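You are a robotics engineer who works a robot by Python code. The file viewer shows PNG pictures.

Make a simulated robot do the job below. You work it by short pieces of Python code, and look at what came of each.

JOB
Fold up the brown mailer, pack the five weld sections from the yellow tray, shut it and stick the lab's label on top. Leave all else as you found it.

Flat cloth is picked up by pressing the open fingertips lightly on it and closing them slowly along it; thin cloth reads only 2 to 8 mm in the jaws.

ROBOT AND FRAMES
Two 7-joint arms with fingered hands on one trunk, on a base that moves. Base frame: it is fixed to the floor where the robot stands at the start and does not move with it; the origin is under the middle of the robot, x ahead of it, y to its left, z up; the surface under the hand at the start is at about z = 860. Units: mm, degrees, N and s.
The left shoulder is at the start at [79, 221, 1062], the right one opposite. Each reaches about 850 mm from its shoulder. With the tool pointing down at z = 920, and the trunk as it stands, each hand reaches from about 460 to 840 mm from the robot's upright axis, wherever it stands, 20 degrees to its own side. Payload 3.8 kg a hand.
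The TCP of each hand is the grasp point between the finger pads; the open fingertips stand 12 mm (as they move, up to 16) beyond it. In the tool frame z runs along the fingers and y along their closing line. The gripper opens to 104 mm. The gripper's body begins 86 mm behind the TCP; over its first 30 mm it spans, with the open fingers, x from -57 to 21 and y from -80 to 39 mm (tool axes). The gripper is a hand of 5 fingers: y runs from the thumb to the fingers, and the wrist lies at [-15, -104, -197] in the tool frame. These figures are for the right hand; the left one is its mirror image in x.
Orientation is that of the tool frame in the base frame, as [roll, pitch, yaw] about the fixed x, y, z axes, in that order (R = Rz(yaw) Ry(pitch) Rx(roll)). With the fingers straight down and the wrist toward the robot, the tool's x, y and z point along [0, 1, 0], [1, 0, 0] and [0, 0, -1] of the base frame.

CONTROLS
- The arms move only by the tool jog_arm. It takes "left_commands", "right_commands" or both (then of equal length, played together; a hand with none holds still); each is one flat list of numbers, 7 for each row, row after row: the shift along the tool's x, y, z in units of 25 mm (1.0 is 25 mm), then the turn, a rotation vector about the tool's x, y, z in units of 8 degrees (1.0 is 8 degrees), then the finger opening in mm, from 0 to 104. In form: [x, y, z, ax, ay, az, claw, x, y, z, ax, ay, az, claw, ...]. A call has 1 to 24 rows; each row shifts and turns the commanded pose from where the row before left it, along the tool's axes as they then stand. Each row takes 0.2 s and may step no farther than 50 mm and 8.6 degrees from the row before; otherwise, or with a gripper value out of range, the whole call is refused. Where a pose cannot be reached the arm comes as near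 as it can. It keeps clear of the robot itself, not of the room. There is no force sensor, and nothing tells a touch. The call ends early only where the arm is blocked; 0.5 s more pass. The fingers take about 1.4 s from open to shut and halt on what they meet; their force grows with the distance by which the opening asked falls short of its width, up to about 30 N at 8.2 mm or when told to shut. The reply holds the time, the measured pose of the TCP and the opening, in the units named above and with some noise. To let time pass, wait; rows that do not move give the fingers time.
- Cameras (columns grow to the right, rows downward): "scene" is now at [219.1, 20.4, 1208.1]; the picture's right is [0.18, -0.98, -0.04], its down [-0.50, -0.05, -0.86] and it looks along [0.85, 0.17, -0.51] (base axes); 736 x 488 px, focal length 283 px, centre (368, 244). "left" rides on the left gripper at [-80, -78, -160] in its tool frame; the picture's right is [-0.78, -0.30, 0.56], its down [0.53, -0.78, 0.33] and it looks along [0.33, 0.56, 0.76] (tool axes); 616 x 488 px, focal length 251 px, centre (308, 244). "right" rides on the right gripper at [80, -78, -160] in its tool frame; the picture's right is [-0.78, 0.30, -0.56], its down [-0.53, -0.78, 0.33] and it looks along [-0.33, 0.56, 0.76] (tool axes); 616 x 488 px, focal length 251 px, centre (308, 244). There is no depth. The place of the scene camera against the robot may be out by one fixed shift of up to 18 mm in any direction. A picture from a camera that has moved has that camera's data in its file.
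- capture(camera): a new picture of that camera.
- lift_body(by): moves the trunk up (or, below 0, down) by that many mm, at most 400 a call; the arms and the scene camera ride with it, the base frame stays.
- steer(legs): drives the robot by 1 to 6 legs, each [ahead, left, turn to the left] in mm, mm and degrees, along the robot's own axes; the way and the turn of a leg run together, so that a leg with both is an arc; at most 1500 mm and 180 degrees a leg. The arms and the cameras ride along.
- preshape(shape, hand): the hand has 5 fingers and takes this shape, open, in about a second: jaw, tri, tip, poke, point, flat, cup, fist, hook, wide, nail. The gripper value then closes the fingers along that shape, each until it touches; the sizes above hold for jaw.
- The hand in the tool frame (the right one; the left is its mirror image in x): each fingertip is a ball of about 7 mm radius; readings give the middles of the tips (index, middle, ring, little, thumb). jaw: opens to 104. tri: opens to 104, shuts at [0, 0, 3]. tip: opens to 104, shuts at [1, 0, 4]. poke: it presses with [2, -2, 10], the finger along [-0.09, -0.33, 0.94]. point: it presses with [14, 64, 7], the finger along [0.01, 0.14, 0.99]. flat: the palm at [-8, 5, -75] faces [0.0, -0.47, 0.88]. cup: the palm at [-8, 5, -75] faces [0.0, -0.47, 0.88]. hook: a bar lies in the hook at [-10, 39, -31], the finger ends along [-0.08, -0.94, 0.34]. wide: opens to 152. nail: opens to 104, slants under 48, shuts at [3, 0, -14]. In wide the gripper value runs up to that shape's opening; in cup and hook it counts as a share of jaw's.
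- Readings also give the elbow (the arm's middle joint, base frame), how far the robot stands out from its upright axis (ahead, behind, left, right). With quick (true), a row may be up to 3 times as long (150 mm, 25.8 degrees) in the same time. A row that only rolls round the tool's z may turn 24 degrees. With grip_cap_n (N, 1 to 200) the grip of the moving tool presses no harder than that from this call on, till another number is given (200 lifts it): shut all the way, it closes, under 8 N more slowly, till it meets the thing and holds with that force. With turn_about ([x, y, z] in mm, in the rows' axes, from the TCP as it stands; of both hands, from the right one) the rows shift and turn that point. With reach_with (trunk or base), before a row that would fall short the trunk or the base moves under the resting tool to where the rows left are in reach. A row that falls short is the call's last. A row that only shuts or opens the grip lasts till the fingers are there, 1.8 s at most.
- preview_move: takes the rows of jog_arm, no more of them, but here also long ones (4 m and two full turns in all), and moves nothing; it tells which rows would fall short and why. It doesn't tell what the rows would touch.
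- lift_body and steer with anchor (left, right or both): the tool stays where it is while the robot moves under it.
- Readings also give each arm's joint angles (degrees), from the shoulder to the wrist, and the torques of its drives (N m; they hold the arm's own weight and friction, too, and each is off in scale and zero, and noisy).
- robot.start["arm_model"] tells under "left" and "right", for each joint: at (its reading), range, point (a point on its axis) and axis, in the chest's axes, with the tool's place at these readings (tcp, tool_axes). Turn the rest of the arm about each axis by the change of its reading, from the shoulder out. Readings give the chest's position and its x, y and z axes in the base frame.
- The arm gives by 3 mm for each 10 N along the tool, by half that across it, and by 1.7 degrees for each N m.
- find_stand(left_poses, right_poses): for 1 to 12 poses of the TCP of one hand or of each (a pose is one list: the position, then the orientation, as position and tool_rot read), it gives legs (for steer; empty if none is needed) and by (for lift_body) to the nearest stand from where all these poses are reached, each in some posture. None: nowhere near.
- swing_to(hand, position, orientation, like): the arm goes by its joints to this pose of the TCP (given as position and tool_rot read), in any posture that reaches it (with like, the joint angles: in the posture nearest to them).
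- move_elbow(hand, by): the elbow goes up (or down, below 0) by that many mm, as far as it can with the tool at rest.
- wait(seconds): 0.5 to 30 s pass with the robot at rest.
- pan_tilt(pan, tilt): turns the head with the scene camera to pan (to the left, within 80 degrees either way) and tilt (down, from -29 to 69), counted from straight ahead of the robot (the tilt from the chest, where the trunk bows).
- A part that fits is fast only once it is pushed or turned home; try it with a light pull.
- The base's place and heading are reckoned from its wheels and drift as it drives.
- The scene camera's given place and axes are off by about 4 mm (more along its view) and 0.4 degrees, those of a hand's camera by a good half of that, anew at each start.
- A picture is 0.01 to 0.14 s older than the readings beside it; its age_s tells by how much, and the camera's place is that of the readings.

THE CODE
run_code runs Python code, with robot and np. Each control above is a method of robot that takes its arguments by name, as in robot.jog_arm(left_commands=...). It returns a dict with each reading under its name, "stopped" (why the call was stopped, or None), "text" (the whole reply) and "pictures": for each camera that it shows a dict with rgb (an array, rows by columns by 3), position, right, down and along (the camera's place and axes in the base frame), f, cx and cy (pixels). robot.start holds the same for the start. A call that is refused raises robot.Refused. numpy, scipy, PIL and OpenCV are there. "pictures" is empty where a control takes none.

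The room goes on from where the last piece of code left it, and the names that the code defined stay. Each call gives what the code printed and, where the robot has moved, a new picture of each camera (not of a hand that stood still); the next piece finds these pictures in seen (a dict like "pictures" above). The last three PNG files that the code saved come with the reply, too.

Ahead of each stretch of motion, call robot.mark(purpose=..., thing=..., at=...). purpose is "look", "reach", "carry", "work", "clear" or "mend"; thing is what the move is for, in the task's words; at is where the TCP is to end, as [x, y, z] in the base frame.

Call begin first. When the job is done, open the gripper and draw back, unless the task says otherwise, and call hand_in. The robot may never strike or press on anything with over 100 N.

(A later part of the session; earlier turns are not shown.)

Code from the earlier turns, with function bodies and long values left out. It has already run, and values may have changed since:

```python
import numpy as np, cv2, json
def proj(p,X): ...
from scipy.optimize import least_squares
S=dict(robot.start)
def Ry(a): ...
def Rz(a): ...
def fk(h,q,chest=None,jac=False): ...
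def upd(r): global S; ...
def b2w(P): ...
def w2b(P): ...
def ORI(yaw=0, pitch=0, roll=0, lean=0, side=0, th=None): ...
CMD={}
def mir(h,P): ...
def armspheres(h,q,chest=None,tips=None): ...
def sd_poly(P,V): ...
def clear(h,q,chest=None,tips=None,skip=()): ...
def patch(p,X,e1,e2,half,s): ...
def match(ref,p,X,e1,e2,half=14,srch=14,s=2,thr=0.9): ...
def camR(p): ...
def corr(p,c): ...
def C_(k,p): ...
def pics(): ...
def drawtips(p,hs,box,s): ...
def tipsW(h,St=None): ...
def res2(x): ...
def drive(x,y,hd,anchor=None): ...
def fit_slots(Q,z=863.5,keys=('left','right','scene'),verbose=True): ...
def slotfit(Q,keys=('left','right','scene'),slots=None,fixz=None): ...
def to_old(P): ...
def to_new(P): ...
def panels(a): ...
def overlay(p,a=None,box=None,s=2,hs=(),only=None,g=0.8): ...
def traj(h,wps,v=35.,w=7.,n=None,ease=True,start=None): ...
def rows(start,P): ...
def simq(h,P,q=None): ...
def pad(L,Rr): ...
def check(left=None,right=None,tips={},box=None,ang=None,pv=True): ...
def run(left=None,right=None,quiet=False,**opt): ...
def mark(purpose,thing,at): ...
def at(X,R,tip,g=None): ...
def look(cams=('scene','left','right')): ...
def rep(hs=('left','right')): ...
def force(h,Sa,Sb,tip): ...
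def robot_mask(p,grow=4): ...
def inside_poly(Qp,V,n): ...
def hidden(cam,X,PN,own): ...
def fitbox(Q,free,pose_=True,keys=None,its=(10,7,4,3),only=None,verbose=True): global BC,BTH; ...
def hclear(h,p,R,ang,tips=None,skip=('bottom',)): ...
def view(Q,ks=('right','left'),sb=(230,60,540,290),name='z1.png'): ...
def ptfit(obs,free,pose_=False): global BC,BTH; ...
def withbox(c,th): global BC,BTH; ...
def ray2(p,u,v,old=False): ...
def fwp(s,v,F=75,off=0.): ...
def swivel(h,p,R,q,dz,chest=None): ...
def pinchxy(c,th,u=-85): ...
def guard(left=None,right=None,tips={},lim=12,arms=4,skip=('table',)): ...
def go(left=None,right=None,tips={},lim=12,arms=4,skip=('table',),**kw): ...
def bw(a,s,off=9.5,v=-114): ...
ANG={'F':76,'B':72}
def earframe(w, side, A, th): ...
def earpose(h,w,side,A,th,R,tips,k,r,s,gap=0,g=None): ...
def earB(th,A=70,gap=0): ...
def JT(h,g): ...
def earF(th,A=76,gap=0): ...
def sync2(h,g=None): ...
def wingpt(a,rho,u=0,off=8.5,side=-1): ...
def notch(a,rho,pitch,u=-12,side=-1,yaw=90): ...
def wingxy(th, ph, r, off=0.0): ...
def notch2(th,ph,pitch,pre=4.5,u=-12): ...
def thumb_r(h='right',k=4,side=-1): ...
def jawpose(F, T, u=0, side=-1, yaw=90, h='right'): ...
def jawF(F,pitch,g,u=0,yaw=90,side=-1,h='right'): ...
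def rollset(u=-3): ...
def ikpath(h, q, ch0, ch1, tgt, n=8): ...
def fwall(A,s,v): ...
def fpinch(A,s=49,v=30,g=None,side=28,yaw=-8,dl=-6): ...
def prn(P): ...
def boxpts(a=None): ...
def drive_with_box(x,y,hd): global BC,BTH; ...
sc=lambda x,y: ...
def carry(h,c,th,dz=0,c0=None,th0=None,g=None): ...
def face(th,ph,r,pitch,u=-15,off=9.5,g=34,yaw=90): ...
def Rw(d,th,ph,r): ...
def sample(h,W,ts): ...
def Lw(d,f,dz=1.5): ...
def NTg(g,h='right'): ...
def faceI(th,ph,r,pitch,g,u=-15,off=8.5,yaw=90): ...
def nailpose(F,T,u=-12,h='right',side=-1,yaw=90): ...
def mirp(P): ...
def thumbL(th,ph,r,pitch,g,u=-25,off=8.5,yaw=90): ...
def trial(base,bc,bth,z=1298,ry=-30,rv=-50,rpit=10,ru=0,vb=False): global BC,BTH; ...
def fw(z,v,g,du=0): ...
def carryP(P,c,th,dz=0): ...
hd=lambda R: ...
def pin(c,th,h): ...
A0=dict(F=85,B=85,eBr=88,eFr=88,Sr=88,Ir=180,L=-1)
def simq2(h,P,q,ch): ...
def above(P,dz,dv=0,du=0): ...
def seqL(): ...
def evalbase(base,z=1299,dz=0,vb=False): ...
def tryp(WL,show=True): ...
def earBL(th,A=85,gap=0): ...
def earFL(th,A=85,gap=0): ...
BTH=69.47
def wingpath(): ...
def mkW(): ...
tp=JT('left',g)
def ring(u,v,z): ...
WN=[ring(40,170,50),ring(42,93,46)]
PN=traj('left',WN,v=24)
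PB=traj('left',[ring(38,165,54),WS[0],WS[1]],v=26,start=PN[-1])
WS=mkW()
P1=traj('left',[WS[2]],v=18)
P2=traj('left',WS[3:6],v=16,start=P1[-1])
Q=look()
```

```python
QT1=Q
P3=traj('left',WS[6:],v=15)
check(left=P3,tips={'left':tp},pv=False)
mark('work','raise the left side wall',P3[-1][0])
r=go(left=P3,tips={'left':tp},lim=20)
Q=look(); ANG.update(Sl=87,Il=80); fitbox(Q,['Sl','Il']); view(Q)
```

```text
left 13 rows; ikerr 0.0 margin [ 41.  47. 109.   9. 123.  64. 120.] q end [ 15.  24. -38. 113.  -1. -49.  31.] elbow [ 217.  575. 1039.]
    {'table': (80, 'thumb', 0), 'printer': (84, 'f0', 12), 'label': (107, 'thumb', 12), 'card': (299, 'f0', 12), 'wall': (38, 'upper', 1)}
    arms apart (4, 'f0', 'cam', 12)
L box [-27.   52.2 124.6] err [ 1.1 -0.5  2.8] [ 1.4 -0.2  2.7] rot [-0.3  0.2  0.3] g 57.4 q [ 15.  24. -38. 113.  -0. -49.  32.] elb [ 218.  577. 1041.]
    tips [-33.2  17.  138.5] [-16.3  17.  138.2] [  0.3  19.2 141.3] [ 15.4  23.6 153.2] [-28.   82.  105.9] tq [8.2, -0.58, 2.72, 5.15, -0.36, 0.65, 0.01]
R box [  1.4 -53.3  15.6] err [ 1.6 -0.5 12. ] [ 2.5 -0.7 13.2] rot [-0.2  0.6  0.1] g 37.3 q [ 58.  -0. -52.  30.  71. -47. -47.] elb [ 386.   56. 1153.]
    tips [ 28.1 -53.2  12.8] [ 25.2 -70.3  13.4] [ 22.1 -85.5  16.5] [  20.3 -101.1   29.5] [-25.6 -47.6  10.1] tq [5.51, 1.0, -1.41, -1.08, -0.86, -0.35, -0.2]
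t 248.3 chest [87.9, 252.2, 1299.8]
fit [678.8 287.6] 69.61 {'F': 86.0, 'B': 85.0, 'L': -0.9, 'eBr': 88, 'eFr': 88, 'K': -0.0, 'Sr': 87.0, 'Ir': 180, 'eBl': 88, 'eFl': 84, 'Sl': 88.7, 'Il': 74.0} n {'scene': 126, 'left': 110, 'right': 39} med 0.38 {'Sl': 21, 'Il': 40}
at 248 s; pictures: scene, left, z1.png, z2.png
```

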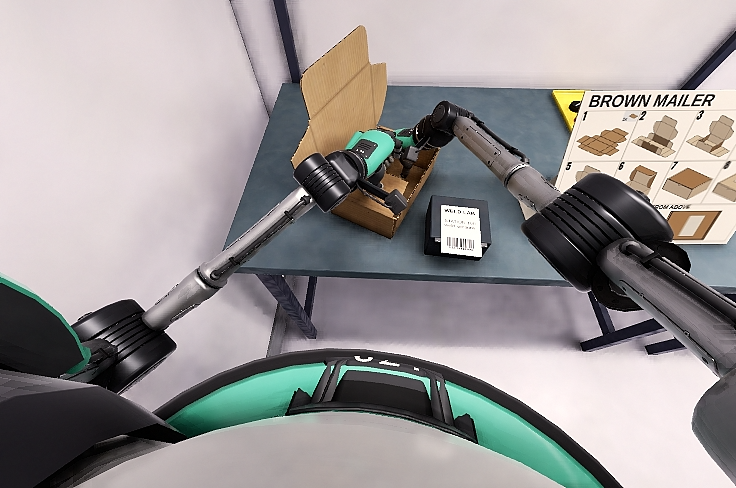

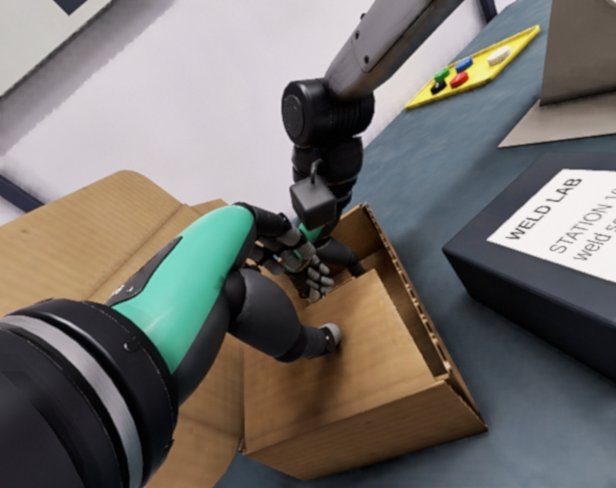

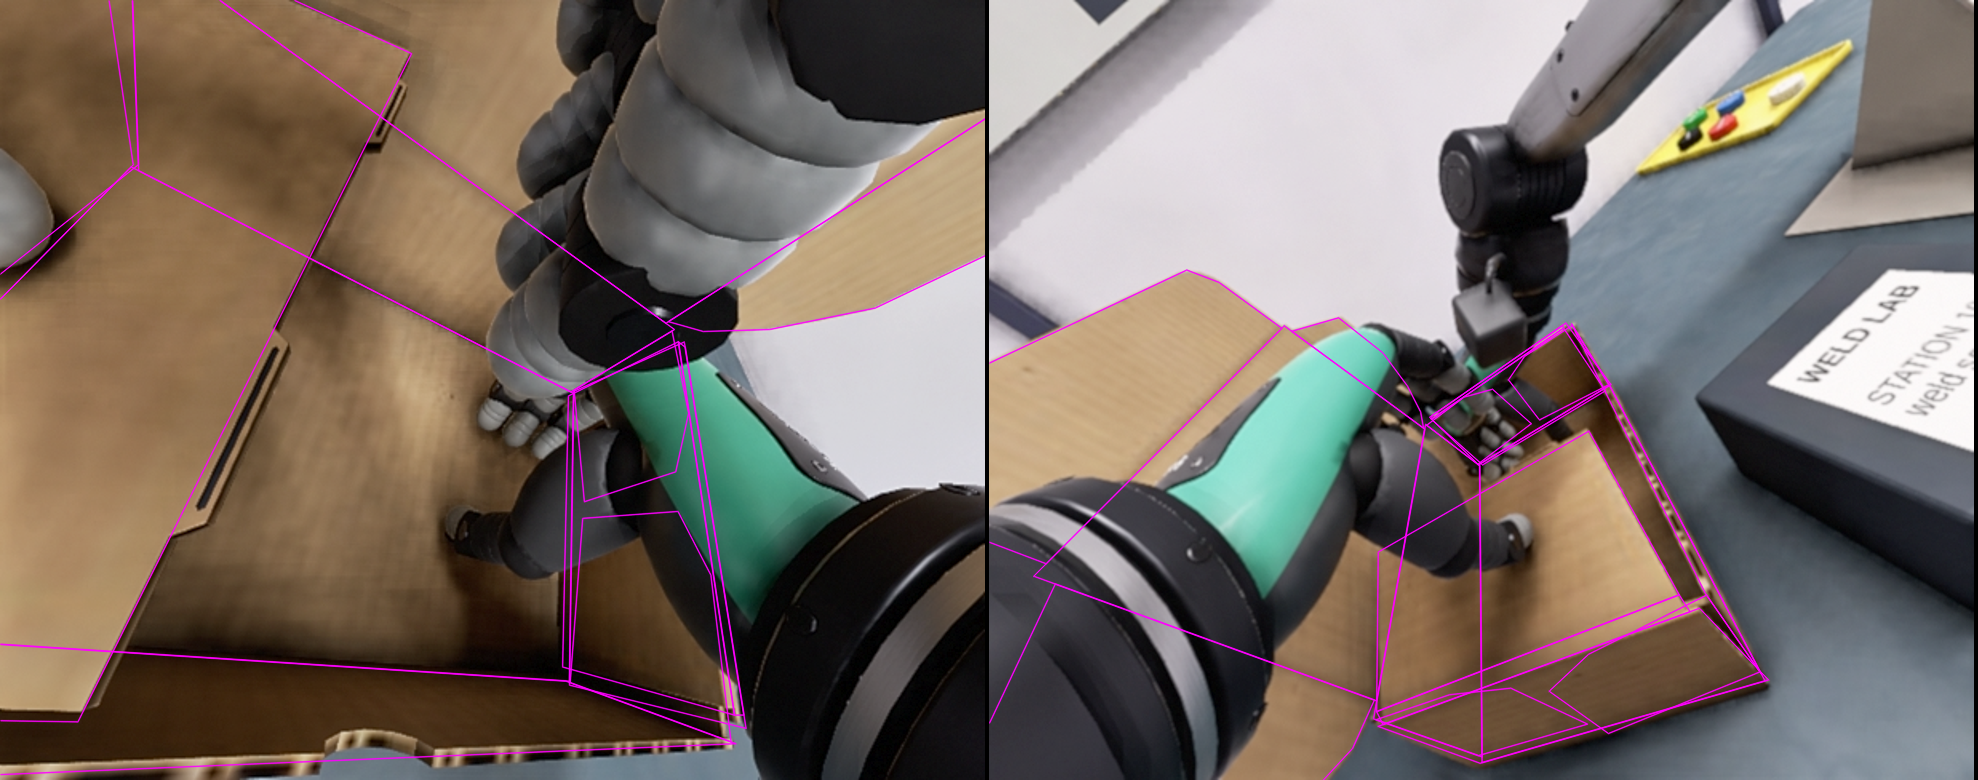

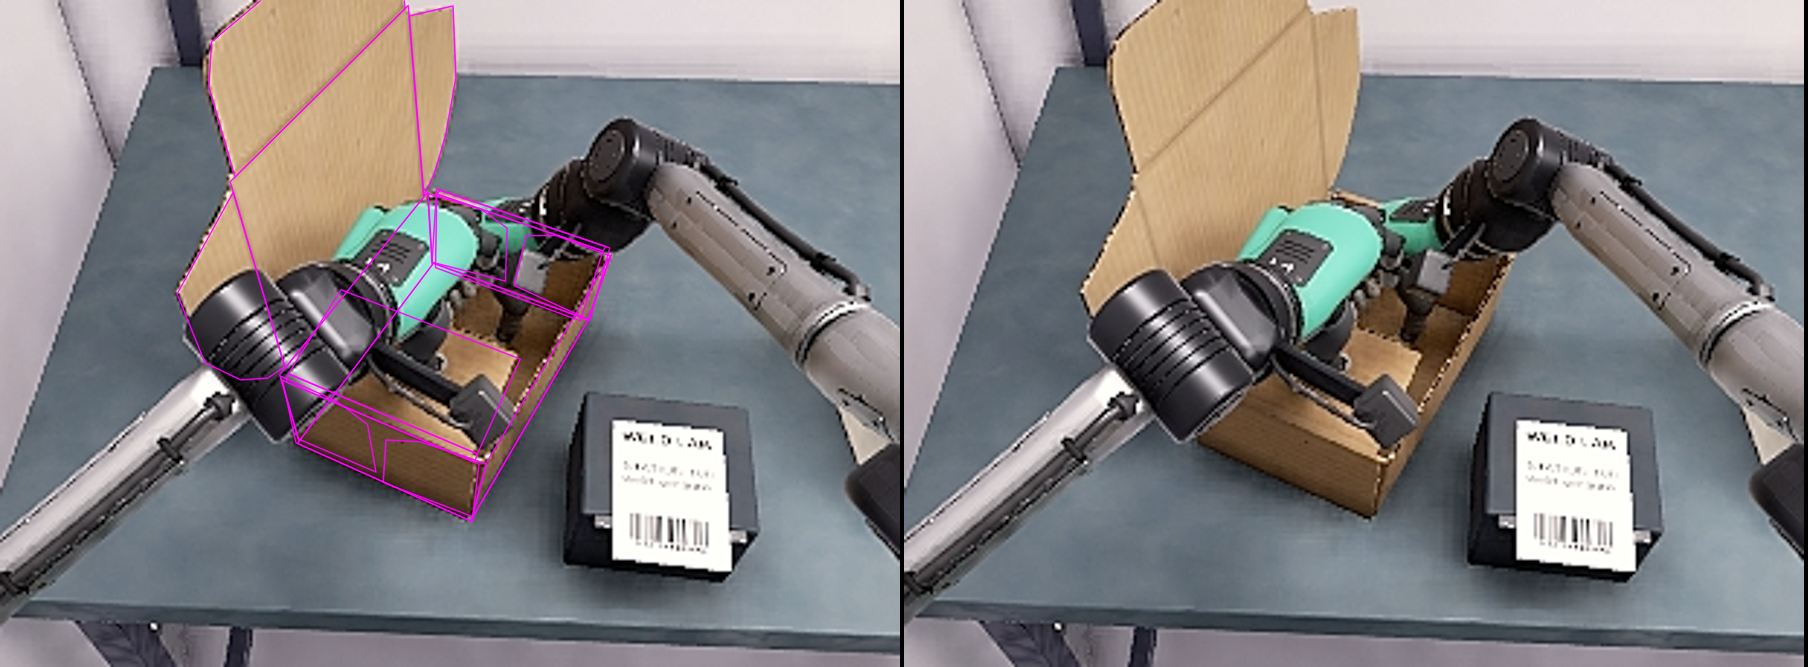

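```python
QT2=Q
def fingL(th,ph,r,pitch,g,u,off=8.5): return mirp(jawF(wingxy(th,ph,r,off),pitch,g,u))
def pinchL(th,ph,r,T,u,off=8.5): return mirp(jawpose(wingxy(th,ph,r,off),T,u))
U=-28
HW=[(thumbL(90,86,41,17,24,U,8),90,86),(thumbL(90,96,39,-2,8,U,8),90,96),(fingL(90,102,61,-20,10,U,8),90,102),(pinchL(90,108,60,(-13,99),U+3,8),90,108),(pinchL(90,124,58,(-11,68),U+6),90,124),(pinchL(90,148,53,(-9.5,48),U+6),90,148),(mirp(jawpose((15,31),(-8,36),U+6)),90,178)]
q=np.array(S['left_joint angles']); cur=CMD['left']; SR=armspheres('right',np.array(S['right_joint angles']))
for P,a,b in HW:
    sq=simq('left',traj('left',[P],start=cur),q); q=sq[-1][0]; cur=P; tp=JT('left',P[2])
    C,rr,nn=armspheres('left',q,tips=tp); D=np.linalg.norm(C[:,None]-SR[0][None],axis=2)-rr[:,None]-SR[1][None]; j,k=np.unravel_index(D.argmin(),D.shape)
    Rb_=Rz(-BTH)@P[1]
    print((a,b),w2b(P[0]).round(),'g',round(P[2]),'pitch',round(np.degrees(np.arcsin(Rb_[2,1]))),q.round(),'arms',round(D.min()),nn[j],SR[2][k],w2b(SR[0][k]).round(),hclear('left',P[0],P[1],{**A0,'Sl':a,'Il':b,'eBl':90,'eFl':90},tp))
```

```text
(90, 86) [-28.  59. 104.] g 24 pitch 17 [ 20.  23. -39. 110.   7. -59.  28.] arms -1 palm cam [-70.  48. 180.] {'Il': (1, 'thumb')}
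(90, 96) [-28.  66.  91.] g 8 pitch -2 [ 30.  18. -40. 100.  19. -78.  23.] arms -2 palm cam [-70.  48. 180.] {'Il': (1, 'thumb')}
(90, 102) [-28.  66.  87.] g 10 pitch -20 [ 41.  10. -41.  84.  27. -92.  19.] arms -3 palm cam [-70.  48. 180.] {'Il': (1, 'f0')}
(90, 108) [-25.  95.  90.] g 67 pitch -19 [ 36.  14. -40.  94.  27. -94.  21.] arms 4 palm cam [-70.  48. 180.] {'eFl': (21, 'thumb'), 'Sl': (17, 'thumb'), 'spl': (17, 'thumb'), 'Il': (1, 'f0')}
(90, 124) [-22.  98.  67.] g 55 pitch -8 [ 28.  19. -40. 101.  22. -82.  23.] arms 21 palm cam [-70.  48. 180.] {'eFl': (6, 'thumb'), 'Sl': (2, 'thumb'), 'spl': (2, 'thumb'), 'Il': (1, 'f1')}
(90, 148) [-22. 105.  49.] g 36 pitch -7 [ 25.  21. -41. 102.  21. -79.  23.] arms 36 palm cam [-70.  48. 180.] {'eFl': (3, 'thumb'), 'eBl': (25, 'thumb'), 'Sl': (1, 'thumb'), 'spl': (2, 'thumb'), 'Il': (2, 'f1')}
(90, 178) [-22. 118.  37.] g 9 pitch -12 [ 26.  20. -41. 100.  22. -82.  23.] arms 48 palm cam [-70.  48. 180.] {'eFl': (3, 'thumb'), 'eBl': (7, 'f2'), 'Sl': (1, 'thumb'), 'spl': (1, 'thumb'), 'Il': (0, 'f0')}
at 248 s; pictures: none, as the robot has not moved
```

```python
def leanL(P,deg,tip):
    p,R,g=P; M=Rz(BTH)@Ry(deg)@Rz(-BTH); X=p+R@tip; return (X-M@R@tip,M@R,g)
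HW2=[]
for i,(P,a,b) in enumerate(HW):
    T=JT('left',P[2]); tip=T[4] if i<2 else T[1]
    HW2.append((leanL(P,[11,12,12,10,7,4,2][i],tip),a,b))
q=np.array(S['left_joint angles']); cur=CMD['left']
for P,a,b in HW2:
    sq=simq('left',traj('left',[P],start=cur),q); q=sq[-1][0]; cur=P; tp=JT('left',P[2])
    C,rr,nn=armspheres('left',q,tips=tp); D=np.linalg.norm(C[:,None]-SR[0][None],axis=2)-rr[:,None]-SR[1][None]; j,k=np.unravel_index(D.argmin(),D.shape)
    o={}
    for n_,V in panels({**A0}).items():
        if n_ in('L','K','Dl'): o[n_]=round((sd_poly(w2b(C),V)-rr).min())
    print((a,b),w2b(P[0]).round(),q.round(),'arms',round(D.min()),nn[j],o,clear('left',q,tips=tp)['wall'][0],hclear('left',P[0],P[1],{**A0,'Sl':a,'Il':b,'eBl':90,'eFl':90},tp),w2b(tp@P[1].T+P[0])[:,2].round())
```

```text
(90, 86) [-26.  59. 104.] [ 19.  26. -36. 109.  18. -53.  30.] arms 15 palm {'L': 50, 'K': 70, 'Dl': 50} 67 {'Il': (1, 'thumb')} [107. 104. 104. 115.  96.]
(90, 96) [-27.  66.  91.] [ 30.  23. -38.  99.  34. -71.  25.] arms 16 palm {'L': 46, 'K': 52, 'Dl': 47} 87 {'Il': (-1, 'f1')} [88. 84. 85. 94. 88.]
(90, 102) [-26.  66.  89.] [ 42.  16. -41.  82.  43. -86.  19.] arms 20 palm {'L': 44, 'K': 31, 'Dl': 51} 125 {'Il': (1, 'f1')} [83. 79. 79. 87. 91.]
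(90, 108) [-22.  95.  91.] [ 38.  20. -41.  92.  42. -87.  22.] arms 19 palm {'L': 44, 'K': 39, 'Dl': 46} 101 {'eFl': (24, 'thumb'), 'Sl': (18, 'thumb'), 'spl': (18, 'thumb'), 'Il': (1, 'f1')} [ 76.  73.  73.  87. 102.]
(90, 124) [-21.  98.  68.] [ 30.  25. -42. 101.  33. -77.  25.] arms 29 palm {'L': 47, 'K': 64, 'Dl': 46} 78 {'eFl': (6, 'thumb'), 'Sl': (2, 'thumb'), 'spl': (2, 'thumb'), 'Il': (1, 'f1')} [60. 58. 59. 73. 71.]
(90, 148) [-21. 105.  49.] [ 28.  25. -44. 102.  28. -75.  27.] arms 39 palm {'L': 50, 'K': 78, 'Dl': 51} 75 {'eFl': (3, 'thumb'), 'eBl': (23, 'thumb'), 'Sl': (1, 'thumb'), 'spl': (2, 'thumb'), 'Il': (2, 'f1')} [43. 41. 44. 57. 50.]
(90, 178) [-22. 118.  38.] [ 29.  24. -46. 100.  28. -79.  27.] arms 49 palm {'L': 51, 'K': 81, 'Dl': 53} 80 {'eFl': (3, 'thumb'), 'eBl': (7, 'f2'), 'Sl': (1, 'thumb'), 'spl': (1, 'thumb'), 'Il': (0, 'f1')} [32. 31. 34. 46. 37.]
at 248 s; pictures: none, as the robot has not moved
```

```python
PH=traj('left',[h[0] for h in HW2[:3]],v=10,w=5)
mark('work','roll the left inner wall over the ears',PH[-1][0])
r=go(left=PH,tips={'left':JT('left',30)},lim=20,arms=0)
Q=look(); ANG.update(Sl=89,Il=100); fitbox(Q,['Sl','Il']); view(Q,sb=None)
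```

```text
L box [-24.3  65.2  91.3] err [ 1.6 -0.3  1.5] [ 2.  -1.3  2.7] rot [0.1 0.3 0.2] g 12.9 q [ 42.  15. -40.  82.  43. -86.  19.] elb [ 336.  533. 1093.]
    tips [-32.1  53.   85.1] [-14.9  53.2  81.6] [ 1.6 53.5 81.5] [19.3 47.8 88.2] [-25.9  70.2  92.5] tq [13.74, -1.5, 3.04, 4.37, 0.12, 0.01, -0.06]
R box [  1.6 -53.5  15.3] err [ 1.6 -0.6 11.6] [ 2.3 -1.4 13. ] rot [-0.2  0.6  0.1] g 39.6 q [ 58.  -0. -52.  30.  71. -47. -47.] elb [ 386.   56. 1153.]
    tips [ 28.4 -53.5  12.4] [ 25.4 -70.6  13.1] [ 22.3 -85.7  16.1] [  20.4 -101.3   29.2] [-25.6 -48.   11.5] tq [5.65, 1.02, -1.29, -1.08, -0.82, -0.34, -0.19]
t 251.4 chest [88.1, 252.1, 1299.8]
fit [679.1 287.7] 69.58 {'F': 86.0, 'B': 85.0, 'L': -0.9, 'eBr': 88, 'eFr': 88, 'K': -0.0, 'Sr': 87.0, 'Ir': 180, 'eBl': 88, 'eFl': 84, 'Sl': 72.0, 'Il': 99.1} n {'scene': 137, 'left': 52, 'right': 28} med 0.41 {'Sl': 23, 'Il': 32}
at 251 s; pictures: scene, left, z1.png
```

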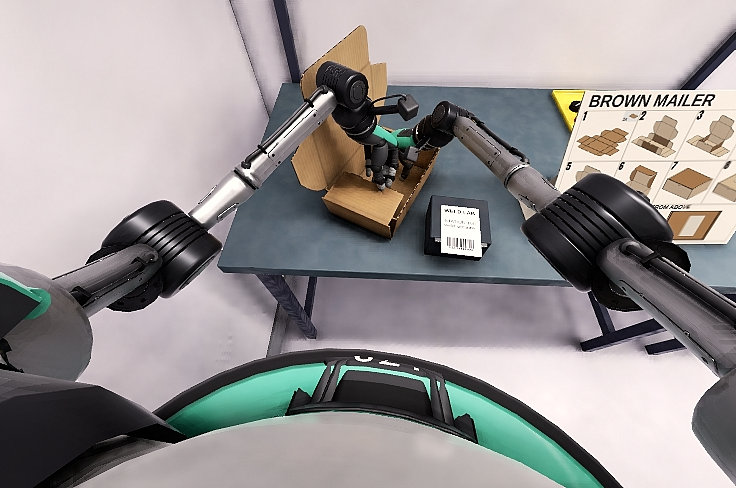

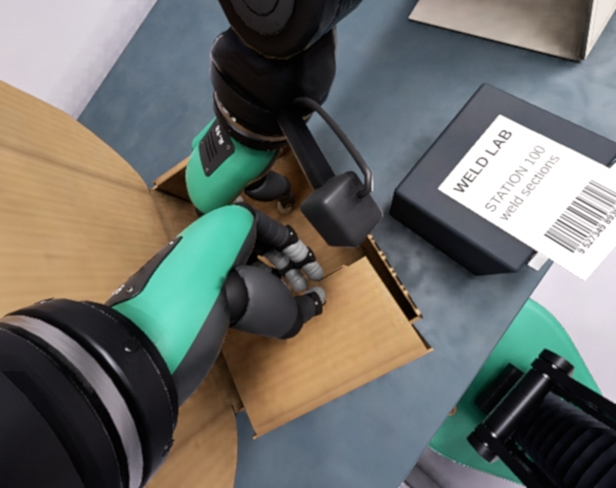

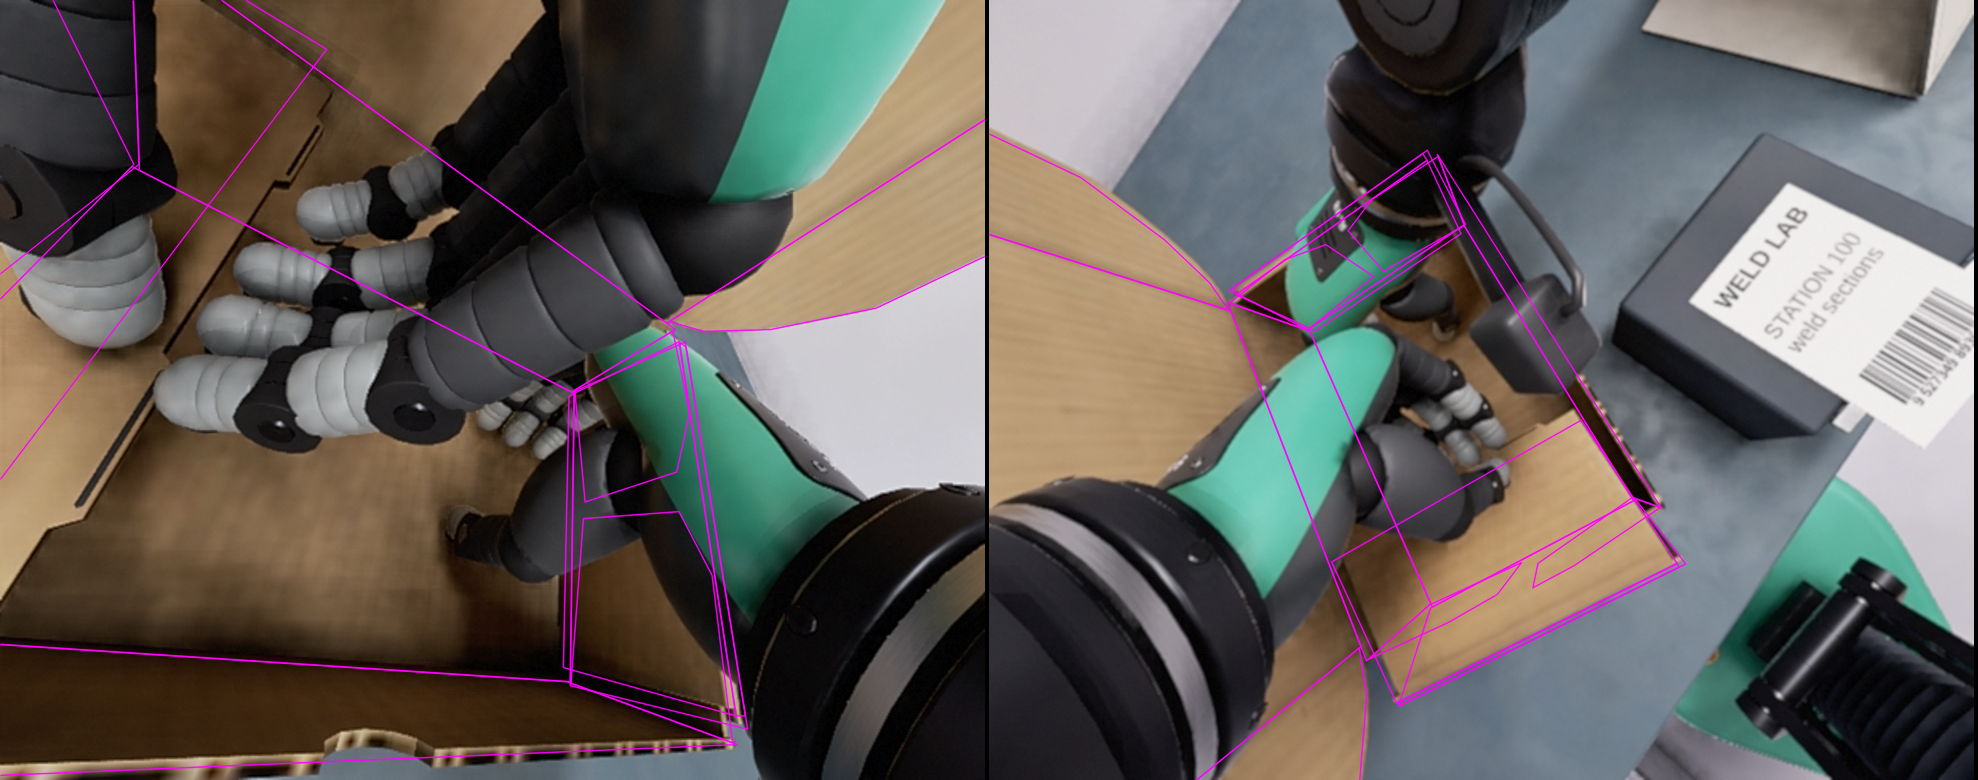

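```python
TLn=np.array(S['left_fingertips']); print(TLn)
def tipL(th,ph,r,pitch,g,tip,u=-26,off=8.5,ln=0,yaw=90):
    c=wingxy(th,ph,r,off); return leanL(at((u,122.5-c[0],c[1]),ORI(-yaw,pitch),tip,g),ln,tip)
for a in((72,99),(70,104),(72,104)): print(a,[ (122.5-wingxy(*a,r,8.5)[0],wingxy(*a,r,8.5)[1]) for r in(60,70)])
th_=TLn[4]
REL=[(tipL(70,90,68,-8,12,th_,ln=11),70,90),(tipL(63,72,68,8,12,th_,ln=8),63,72),(tipL(54,54,70,22,16,th_,ln=4),54,54),(tipL(42,44,84,30,40,JT('left',30)[4],ln=0,off=14),50,55)]
q=np.array(S['left_joint angles']); cur=CMD['left']
for P,a,b in REL:
    sq=simq('left',traj('left',[P],start=cur),q); q=sq[-1][0]; cur=P; tp=JT('left',P[2])
    C,rr,nn=armspheres('left',q,tips=tp); D=np.linalg.norm(C[:,None]-SR[0][None],axis=2)-rr[:,None]-SR[1][None]
    print((a,b),w2b(P[0]).round(),q.round(),'arms',round(D.min()),clear('left',q,tips=tp)['wall'][0],hclear('left',P[0],P[1],{**A0,'Sl':a,'Il':b,'eBl':90,'eFl':90},tp),w2b(tp@P[1].T+P[0])[[1,4]].round())
print(122.5-wingxy(50,55,77)[0],wingxy(50,55,77)[1])
```

```text
[[ -6.3  14.1   3.1]
 [ 11.2  13.9   2.9]
 [ 27.3  12.5  -0.2]
 [ 43.2  14.3 -11.9]
 [ -1.8  -5.    0.9]]
(72, 99) [(np.float64(85.42998590491342), np.float64(99.48151639494367)), (np.float64(75.55310249896203), np.float64(101.04586104534599))]
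(70, 104) [(np.float64(87.12128424922783), np.float64(95.50332726340012)), (np.float64(77.1760652955451), np.float64(96.54861189607666))]
(72, 104) [(np.float64(83.86216719710913), np.float64(94.21136360263334)), (np.float64(73.88652669451088), np.float64(94.9089283400746))]
(70, 90) [-24.  81. 112.] [ 34.  22. -38. 100.  38. -80.  24.] arms 15 89 {'Il': (-1, 'f0')} [[-14.  68. 104.]
 [-24.  95. 111.]]
(63, 72) [-24. 110. 133.] [ 22.  31. -36. 119.  25. -70.  31.] arms 24 44 {'Il': (-1, 'f0')} [[-13.  97. 130.]
 [-25. 124. 129.]]
(54, 54) [-24. 152. 143.] [  5.  39. -34. 133.   6. -57.  38.] arms 61 4 {'Il': (2, 'f2')} [[-13. 136. 144.]
 [-25. 166. 135.]]
(50, 55) [-26. 185. 157.] [ -7.  42. -33. 141. -10. -51.  43.] arms 87 -15 {'Il': (18, 'f0')} [[-15. 160. 167.]
 [-26. 208. 140.]]
154.4366183780969 142.35670145537762
at 251 s; pictures: none, as the robot has not moved
```

```python
REL=[(tipL(70,90,68,-8,12,th_,ln=11),70,90),(tipL(63,74,68,8,12,th_,ln=8,yaw=86),63,74),(tipL(55,57,70,22,16,th_,ln=3,yaw=82),55,57),(tipL(45,48,82,32,34,JT('left',30)[4],ln=0,off=14,yaw=80),52,58)]
PRL=traj('left',[x[0] for x in REL],v=14,w=6)
for dz in(-10,-20,-30):
    q=swivel('left',*CMD['left'][:2],np.array(S['left_joint angles']),dz); sq=simq('left',PRL,q)
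    print(dz,q.round(),fk('left',q)[2][3].round(),sq[-1][0].round(),min(clear('left',s[0])['wall'][0] for s in sq))
mark('mend','left inner wall',PRL[-1][0])
r=upd(robot.move_elbow(hand='left',by=-22)); print(r['stopped'],S['left_elbow'],S['left_joint angles'])
check(left=PRL,pv=True)
```

```text
-10 [ 39.  12. -35.  82.  38. -89.  16.] [ 325.  518. 1087.] [ -7.  32. -36. 139. -24. -58.  46.] 28
-20 [ 37.   8. -30.  82.  33. -91.  13.] [ 319.  501. 1078.] [-12.  26. -32. 139. -23. -55.  39.] 53
-30 [ 34.   2. -22.  82.  25. -94.   7.] [ 308.  472. 1068.] [-18.  16. -27. 139. -22. -51.  26.] 98
None [321.2, 497.4, 1077.0] [36.7, 7.7, -28.7, 82.2, 32.7, -91.4, 12.1]
left 11 rows; ikerr 0.0 margin [ 53.  32. 116.   5. 132.  25. 135.] q end [-13.  25. -31. 139. -23. -54.  37.] elbow [  88.  582. 1030.]
    {'table': (81, 'f2', 0), 'printer': (67, 'f0', 0), 'label': (91, 'f0', 0), 'card': (307, 'cam', 0), 'wall': (58, 'upper', 10)}
    arms apart (15, 'palm', 'cam', 1)
    preview: every row is in reach | left fingertips at the last pose, as now bent (base frame): [[523.0, 319.0, 1027.0], [524.0, 336.0, 1026.0], [526.0, 352.0, 1029.0], [521.0, 368.0, 1038.0], [507.0, 327.0, 1018.0]]
at 252 s; pictures: scene
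```

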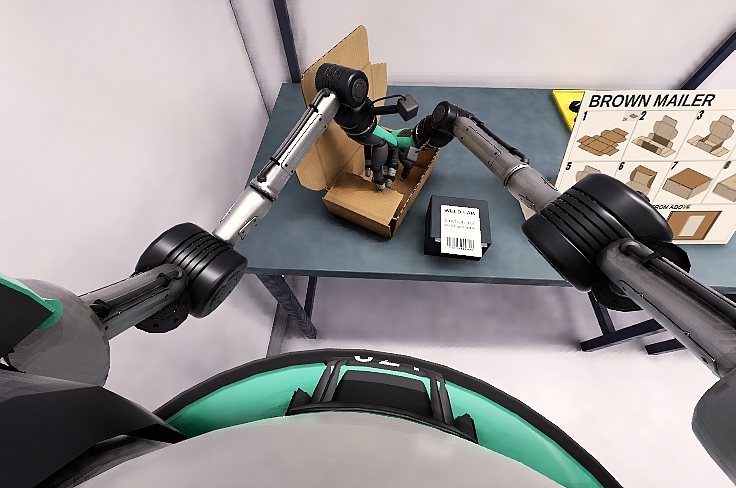

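```python
r=go(left=PRL,lim=20,arms=0)
Q=look(); ANG.update(Sl=55,Il=62); fitbox(Q,['Sl','Il'],its=(14,10,6,3)); view(Q)
```

```text
L box [-20.7 172.4 160.7] err [2.  0.5 0.3] [ 2.3 -0.3  0.7] rot [-0.1 -0.   0.3] g 31.8 q [-12.  26. -31. 139. -24. -55.  39.] elb [  93.  586. 1030.]
    tips [-23.3 149.2 169.3] [ -6.2 152.1 170.5] [  9.2 158.  173.1] [ 23.9 163.9 185.8] [-23.8 190.3 144.5] tq [5.06, -0.48, 0.97, 6.55, -0.48, 0.85, 0.06]
R box [  0.9 -53.2  15.2] err [ 1.3 -0.5 11.7] [ 1.4 -1.5 12.7] rot [-0.2  0.6  0.1] g 38.9 q [ 58.  -0. -52.  30.  71. -47. -47.] elb [ 386.   56. 1153.]
    tips [ 27.7 -53.2  12.4] [ 24.8 -70.3  13. ] [ 21.6 -85.5  16.1] [  19.7 -101.    29.1] [-26.4 -47.2  11.3] tq [5.42, 1.57, -1.44, -0.26, -0.84, -0.25, -0.13]
t 255.0 chest [88.0, 252.1, 1299.6]
fit [680.4 286.8] 69.48 {'F': 86.0, 'B': 85.0, 'L': -0.9, 'eBr': 88, 'eFr': 88, 'K': -0.0, 'Sr': 87.0, 'Ir': 180, 'eBl': 88, 'eFl': 84, 'Sl': 46.3, 'Il': -192.1} n {'scene': 137, 'left': 117, 'right': 36} med 0.49 {'Sl': 11, 'Il': 5}
at 255 s; pictures: scene, left, z1.png, z2.png
```

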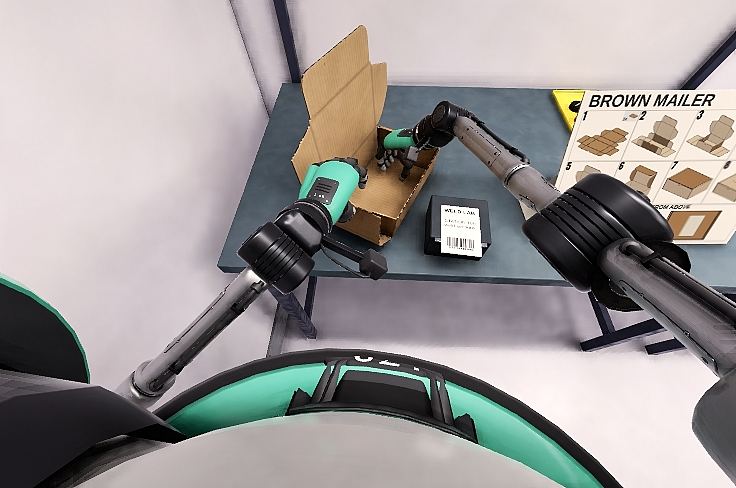

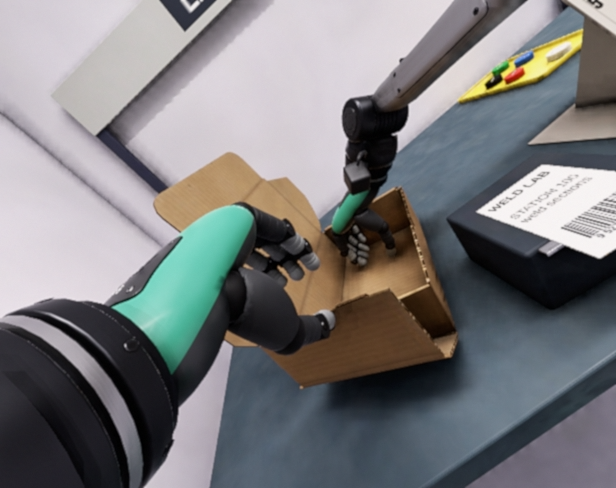

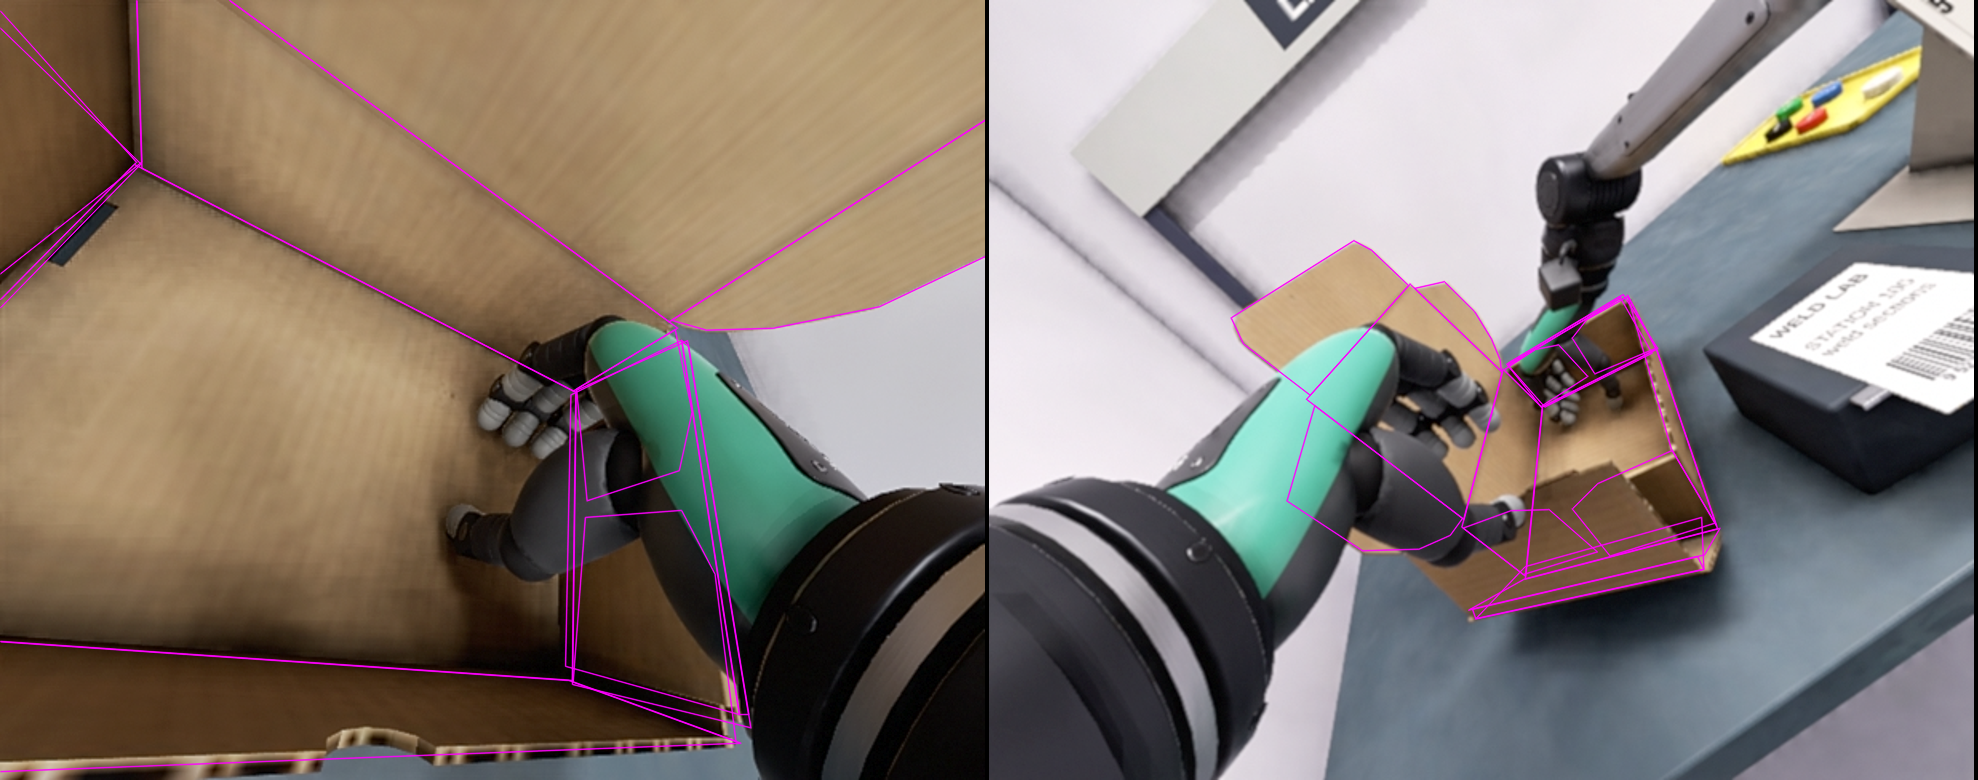

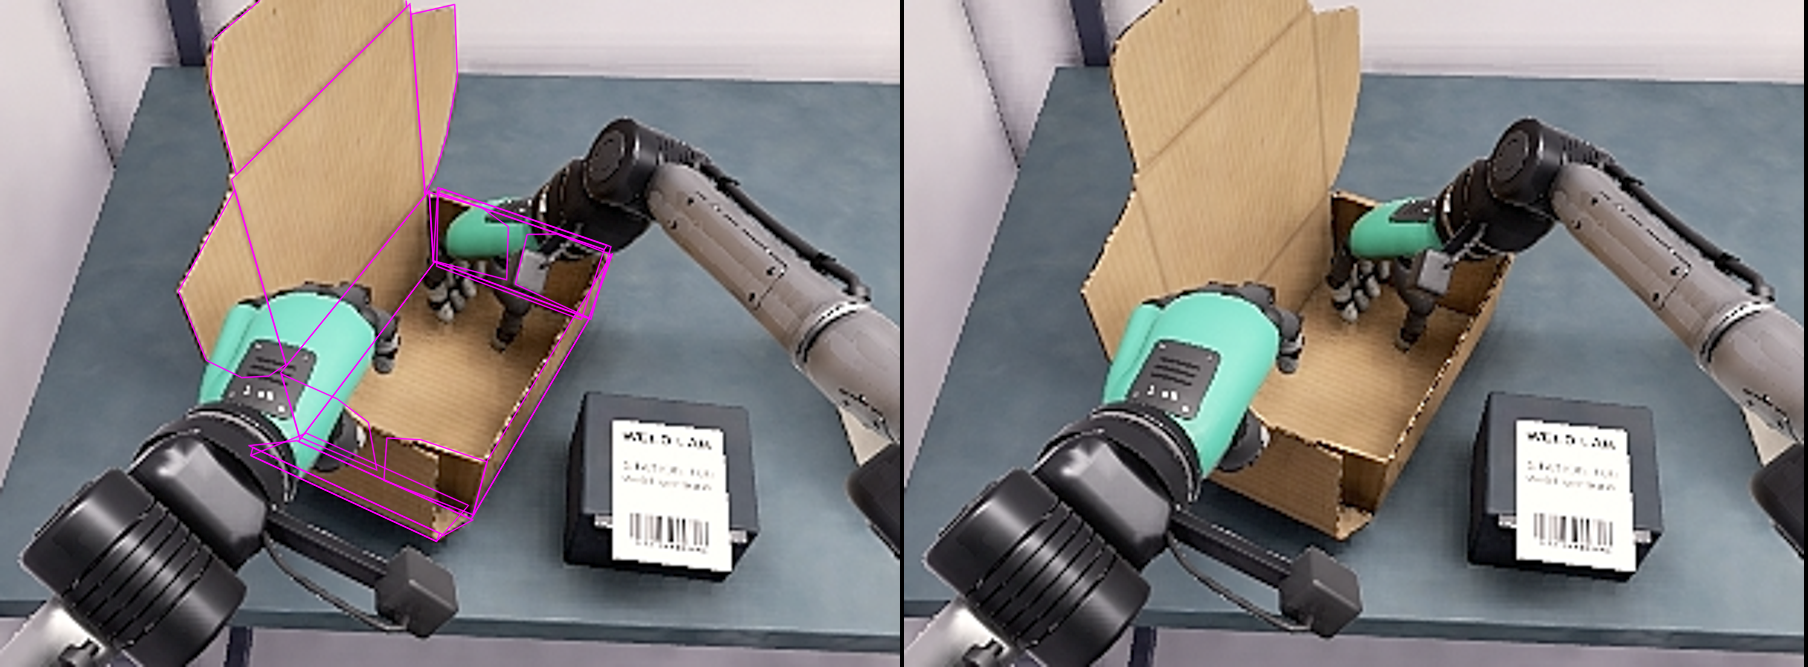

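```python
BC=np.array([679.,287.7]); BTH=69.5
def wfit(obs):
    def r(x):
        PN=panels({**A0,'Sl':x[0],'Il':x[1]}); return np.concatenate([proj(Q[k],b2w(PN[n][i])[None])[0]-uv for k,n,i,uv in obs])
    s=least_squares(r,[46,70]); print(s.x.round(1),s.fun.round(1)); return s.x
x=wfit([('left','Il',1,(390.5,289)),('left','Il',0,(444,356)),('scene','Il',1,(230+(1337-904)/2.903,60+452/2.903))])
ANG.update(Sl=x[0],Il=x[1]); fitbox(Q,['Sl','Il'],pose_=False,its=(4,3))
th0,ph0=ANG['Sl'],ANG['Il']
def fing(th,ph,r,pitch,g,u=-8,off=8.5,ln=0,yaw=90): return tipL(th,ph,r,pitch,g,JT('left',g)[1],u,off,ln,yaw)
FW=[(fing(th0,ph0,92,34,56,-8,22,yaw=84),th0,ph0),(fing(th0,ph0,62,34,62,-8,18,yaw=86),th0,ph0),(fing(th0,ph0,60,34,62,-8,8.5),th0,ph0),(fing(62,74,57,30,62,ln=4),62,74),(fing(78,82,54,22,60,ln=9),78,82),(fing(88,92,52,13,56,ln=10),88,92),(fing(90,108,50,2,52,ln=9),90,108)]
q=np.array(S['left_joint angles']); cur=CMD['left']
for P,a,b in FW:
    sq=simq('left',traj('left',[P],start=cur),q); q=sq[-1][0]; cur=P; tp=JT('left',P[2])
    C,rr,nn=armspheres('left',q,tips=tp); D=np.linalg.norm(C[:,None]-SR[0][None],axis=2)-rr[:,None]-SR[1][None]
    print((a,b),w2b(P[0]).round(),q.round(),'arms',round(D.min()),clear('left',q,tips=tp)['wall'][0],hclear('left',P[0],P[1],{**A0,'Sl':a,'Il':b,'eBl':90,'eFl':90},tp),w2b(tp@P[1].T+P[0])[[1,4]].round().tolist())
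```

```text
[41.6 55.8] [-0.9 -0.9  0.   0.1  2.2  3.8]
fit [679.  287.7] 69.5 {'F': 86.0, 'B': 85.0, 'L': -0.9, 'eBr': 88, 'eFr': 88, 'K': -0.0, 'Sr': 87.0, 'Ir': 180, 'eBl': 88, 'eFl': 84, 'Sl': 40.9, 'Il': 59.2} n {'scene': 139, 'left': 143, 'right': 35} med 0.75 {'Sl': 17, 'Il': 22}
(40.9, 59.2) [-22. 219. 137.] [-26.  34. -27. 143. -29. -42.  45.] arms 119 9 {'Il': (18, 'f0')} [[-8.0, 190.0, 153.0], [-25.0, 248.0, 115.0]]
(40.9, 59.2) [-21. 224. 105.] [-29.  35. -26. 138. -32. -34.  48.] arms 127 6 {'Il': (10, 'f0')} [[-8.0, 191.0, 123.0], [-23.0, 255.0, 81.0]]
(40.9, 59.2) [-19. 216. 102.] [-26.  39. -25. 137. -26. -32.  48.] arms 121 -11 {'Il': (2, 'f0')} [[-8.0, 182.0, 120.0], [-19.0, 247.0, 78.0]]
(62, 74) [-20. 158. 108.] [ -6.  39. -33. 130.  -9. -40.  44.] arms 66 0 {'Il': (2, 'f1')} [[-8.0, 123.0, 123.0], [-22.0, 191.0, 87.0]]
(78, 82) [-20. 124. 102.] [  8.  38. -37. 123.   8. -47.  40.] arms 42 10 {'Sl': (14, 'thumb'), 'spl': (14, 'thumb'), 'Il': (1, 'f1')} [[-8.0, 88.0, 110.0], [-23.0, 158.0, 86.0]]
(88, 92) [-20. 104.  91.] [ 18.  35. -40. 116.  21. -55.  36.] arms 35 25 {'eFl': (13, 'thumb'), 'Sl': (6, 'thumb'), 'spl': (6, 'thumb'), 'Il': (2, 'f1')} [[-8.0, 69.0, 93.0], [-21.0, 138.0, 81.0]]
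(90, 108) [-18. 100.  81.] [ 26.  32. -43. 109.  30. -65.  31.] arms 31 42 {'eFl': (8, 'thumb'), 'Sl': (5, 'thumb'), 'spl': (5, 'thumb'), 'Il': (1, 'f1')} [[-8.0, 67.0, 76.0], [-19.0, 134.0, 77.0]]
at 255 s; pictures: none, as the robot has not moved
```

```python
PF=traj('left',[x[0] for x in FW],v=15,w=6)
for dz in(-10,-20,-25):
    q=swivel('left',*CMD['left'][:2],np.array(S['left_joint angles']),dz); sq=simq('left',PF,q)
    print(dz,q.round(),fk('left',q)[2][3].round(),sq[-1][0].round(),min(clear('left',s[0])['wall'][0] for s in sq),max(s[0][3] for s in sq))
mark('mend','left inner wall',PF[-1][0])
r=upd(robot.move_elbow(hand='left',by=-12)); print(r['stopped'],S['left_elbow'],S['left_joint angles'])
check(left=PF,tips={'left':JT('left',58)},pv=True)
```

```text
-10 [-18.  15. -26. 139. -21. -51.  25.] [  58.  538. 1021.] [ 19.  23. -32. 109.  26. -70.  22.] 30 142.93219614973836
-20 [-21.  10. -25. 139. -20. -49.  19.] [  45.  513. 1020.] [ 16.  19. -28. 109.  23. -72.  17.] 47 142.9313176244896
-25 [-21.  10. -25. 139. -20. -49.  19.] [  45.  513. 1020.] [ 16.  19. -28. 109.  23. -72.  17.] 47 142.9313176244896
None [68.7, 550.0, 1023.6] [-16.5, 18.2, -27.4, 139.2, -22.1, -52.0, 29.2]
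left 17 rows; ikerr 3.3 margin [ 32.  43. 113.   1. 137.  46. 141.] q end [ 20.  25. -34. 109.  27. -69.  23.] elbow [ 237.  581. 1049.]
    {'table': (71, 'f1', 16), 'printer': (78, 'f0', 16), 'label': (100, 'f0', 15), 'card': (328, 'f0', 15), 'wall': (23, 'upper', 7)}
    arms apart (31, 'palm', 'cam', 16)
    preview: every row is in reach | left fingertips at the last pose, as now bent (base frame): [[600.0, 292.0, 940.0], [606.0, 308.0, 938.0], [611.0, 323.0, 939.0], [620.0, 338.0, 949.0], [556.0, 315.0, 939.0]]
at 256 s; pictures: scene
```

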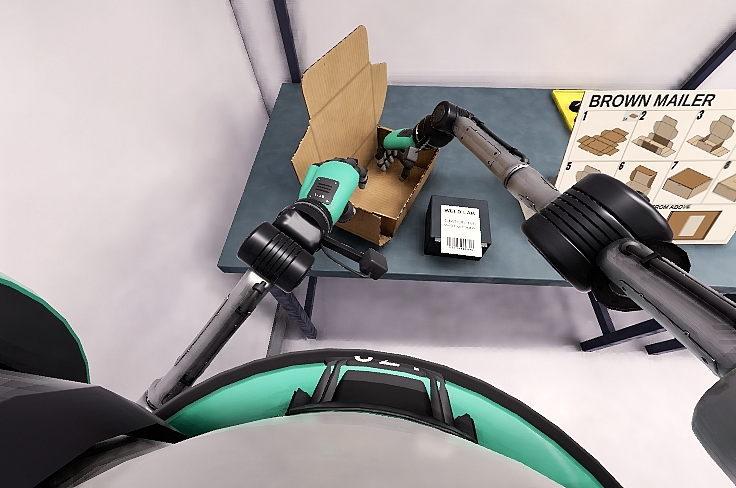

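```python
FW=[(fing(th0,ph0,89,34,54,-8,17,yaw=80),th0,ph0),(fing(th0,ph0,62,34,62,-8,17,yaw=80),th0,ph0),(fing(th0+3,ph0+2,60,33,62,-8,9.5,yaw=80),th0+3,ph0+2),(fing(62,74,57,28,62,ln=3,off=9.5,yaw=82),62,74),(fing(78,82,54,21,60,ln=8,off=9,yaw=86),78,82),(fing(88,92,52,13,56,ln=10),88,92),(fing(90,108,50,2,52,ln=9),90,108)]
PF=traj('left',[x[0] for x in FW],v=15,w=6)
check(left=PF[:8],tips={'left':JT('left',58)},pv=False,box=True)
check(left=PF,tips={'left':JT('left',58)},pv=False)
r=run(left=PF[:8],quiet=True); print(S['left_elbow'])
mark('work','roll the left inner wall over the ears',PF[-1][0])
r=go(left=PF[8:],tips={'left':JT('left',58)},lim=15)
Q=look(); ANG.update(Sl=88,Il=106); fitbox(Q,['Sl','Il'],pose_=False); view(Q)
```

```text
left 8 rows; ikerr 0.0 margin [ 32.  42. 120.   2. 129.  64. 134.] q end [-24.  21. -26. 135. -27. -41.  35.] elbow [  31.  563. 1035.]
    {'table': (77, 'thumb', 5), 'printer': (128, 'f0', 7), 'label': (145, 'f0', 7), 'card': (374, 'f0', 0), 'wall': (68, 'upper', 3)}
    arms apart (80, 'f0', 'cam', 0)
    box left {'Il': (-6, 'f0', 6)}
left 17 rows; ikerr 0.0 margin [ 32.  42. 117.   2. 129.  44. 134.] q end [ 18.  22. -30. 109.  25. -71.  20.] elbow [ 229.  566. 1040.]
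    {'table': (71, 'f1', 16), 'printer': (78, 'f0', 16), 'label': (100, 'f0', 15), 'card': (328, 'f0', 15), 'wall': (68, 'upper', 3)}
    arms apart (31, 'palm', 'cam', 16)
[32.8, 560.8, 1033.9]
L box [-17.5  99.7  83.3] err [ 1.1 -1.   1.9] [0.7 0.  2.6] rot [-0.   0.1  0.3] g 52.2 q [ 17.  20. -29. 109.  24. -72.  19.] elb [ 229.  561. 1035.]
    tips [-24.4  68.2  80.8] [-6.8 66.1 78.4] [ 9.7 65.6 80. ] [26.1 64.5 89.6] [-18.9 133.1  79.4] tq [9.61, 0.0, 2.53, 5.65, 0.02, 0.69, -0.02]
R box [  0.6 -52.7  14.5] err [ 1.3 -1.1 11.6] [ 0.6  0.3 11.3] rot [-0.3  0.7  0.3] g 40.8 q [ 58.  -0. -52.  30.  71. -47. -47.] elb [ 386.   56. 1153.]
    tips [ 27.4 -52.6  11.6] [ 24.5 -69.7  12.3] [ 21.5 -84.9  15.4] [  19.7 -100.5   28.4] [-25.3 -47.7   9.8] tq [5.55, 0.5, -0.71, -0.36, -0.46, -0.21, -0.16]
t 259.9 chest [86.5, 251.9, 1299.3]
fit [679.  287.7] 69.5 {'F': 86.0, 'B': 85.0, 'L': -0.9, 'eBr': 88, 'eFr': 88, 'K': -0.0, 'Sr': 87.0, 'Ir': 180, 'eBl': 88, 'eFl': 84, 'Sl': 86.3, 'Il': 101.3} n {'scene': 145, 'left': 95, 'right': 33} med 0.75 {'Sl': 34, 'Il': 30}
at 260 s; pictures: scene, left, z1.png, z2.png
```

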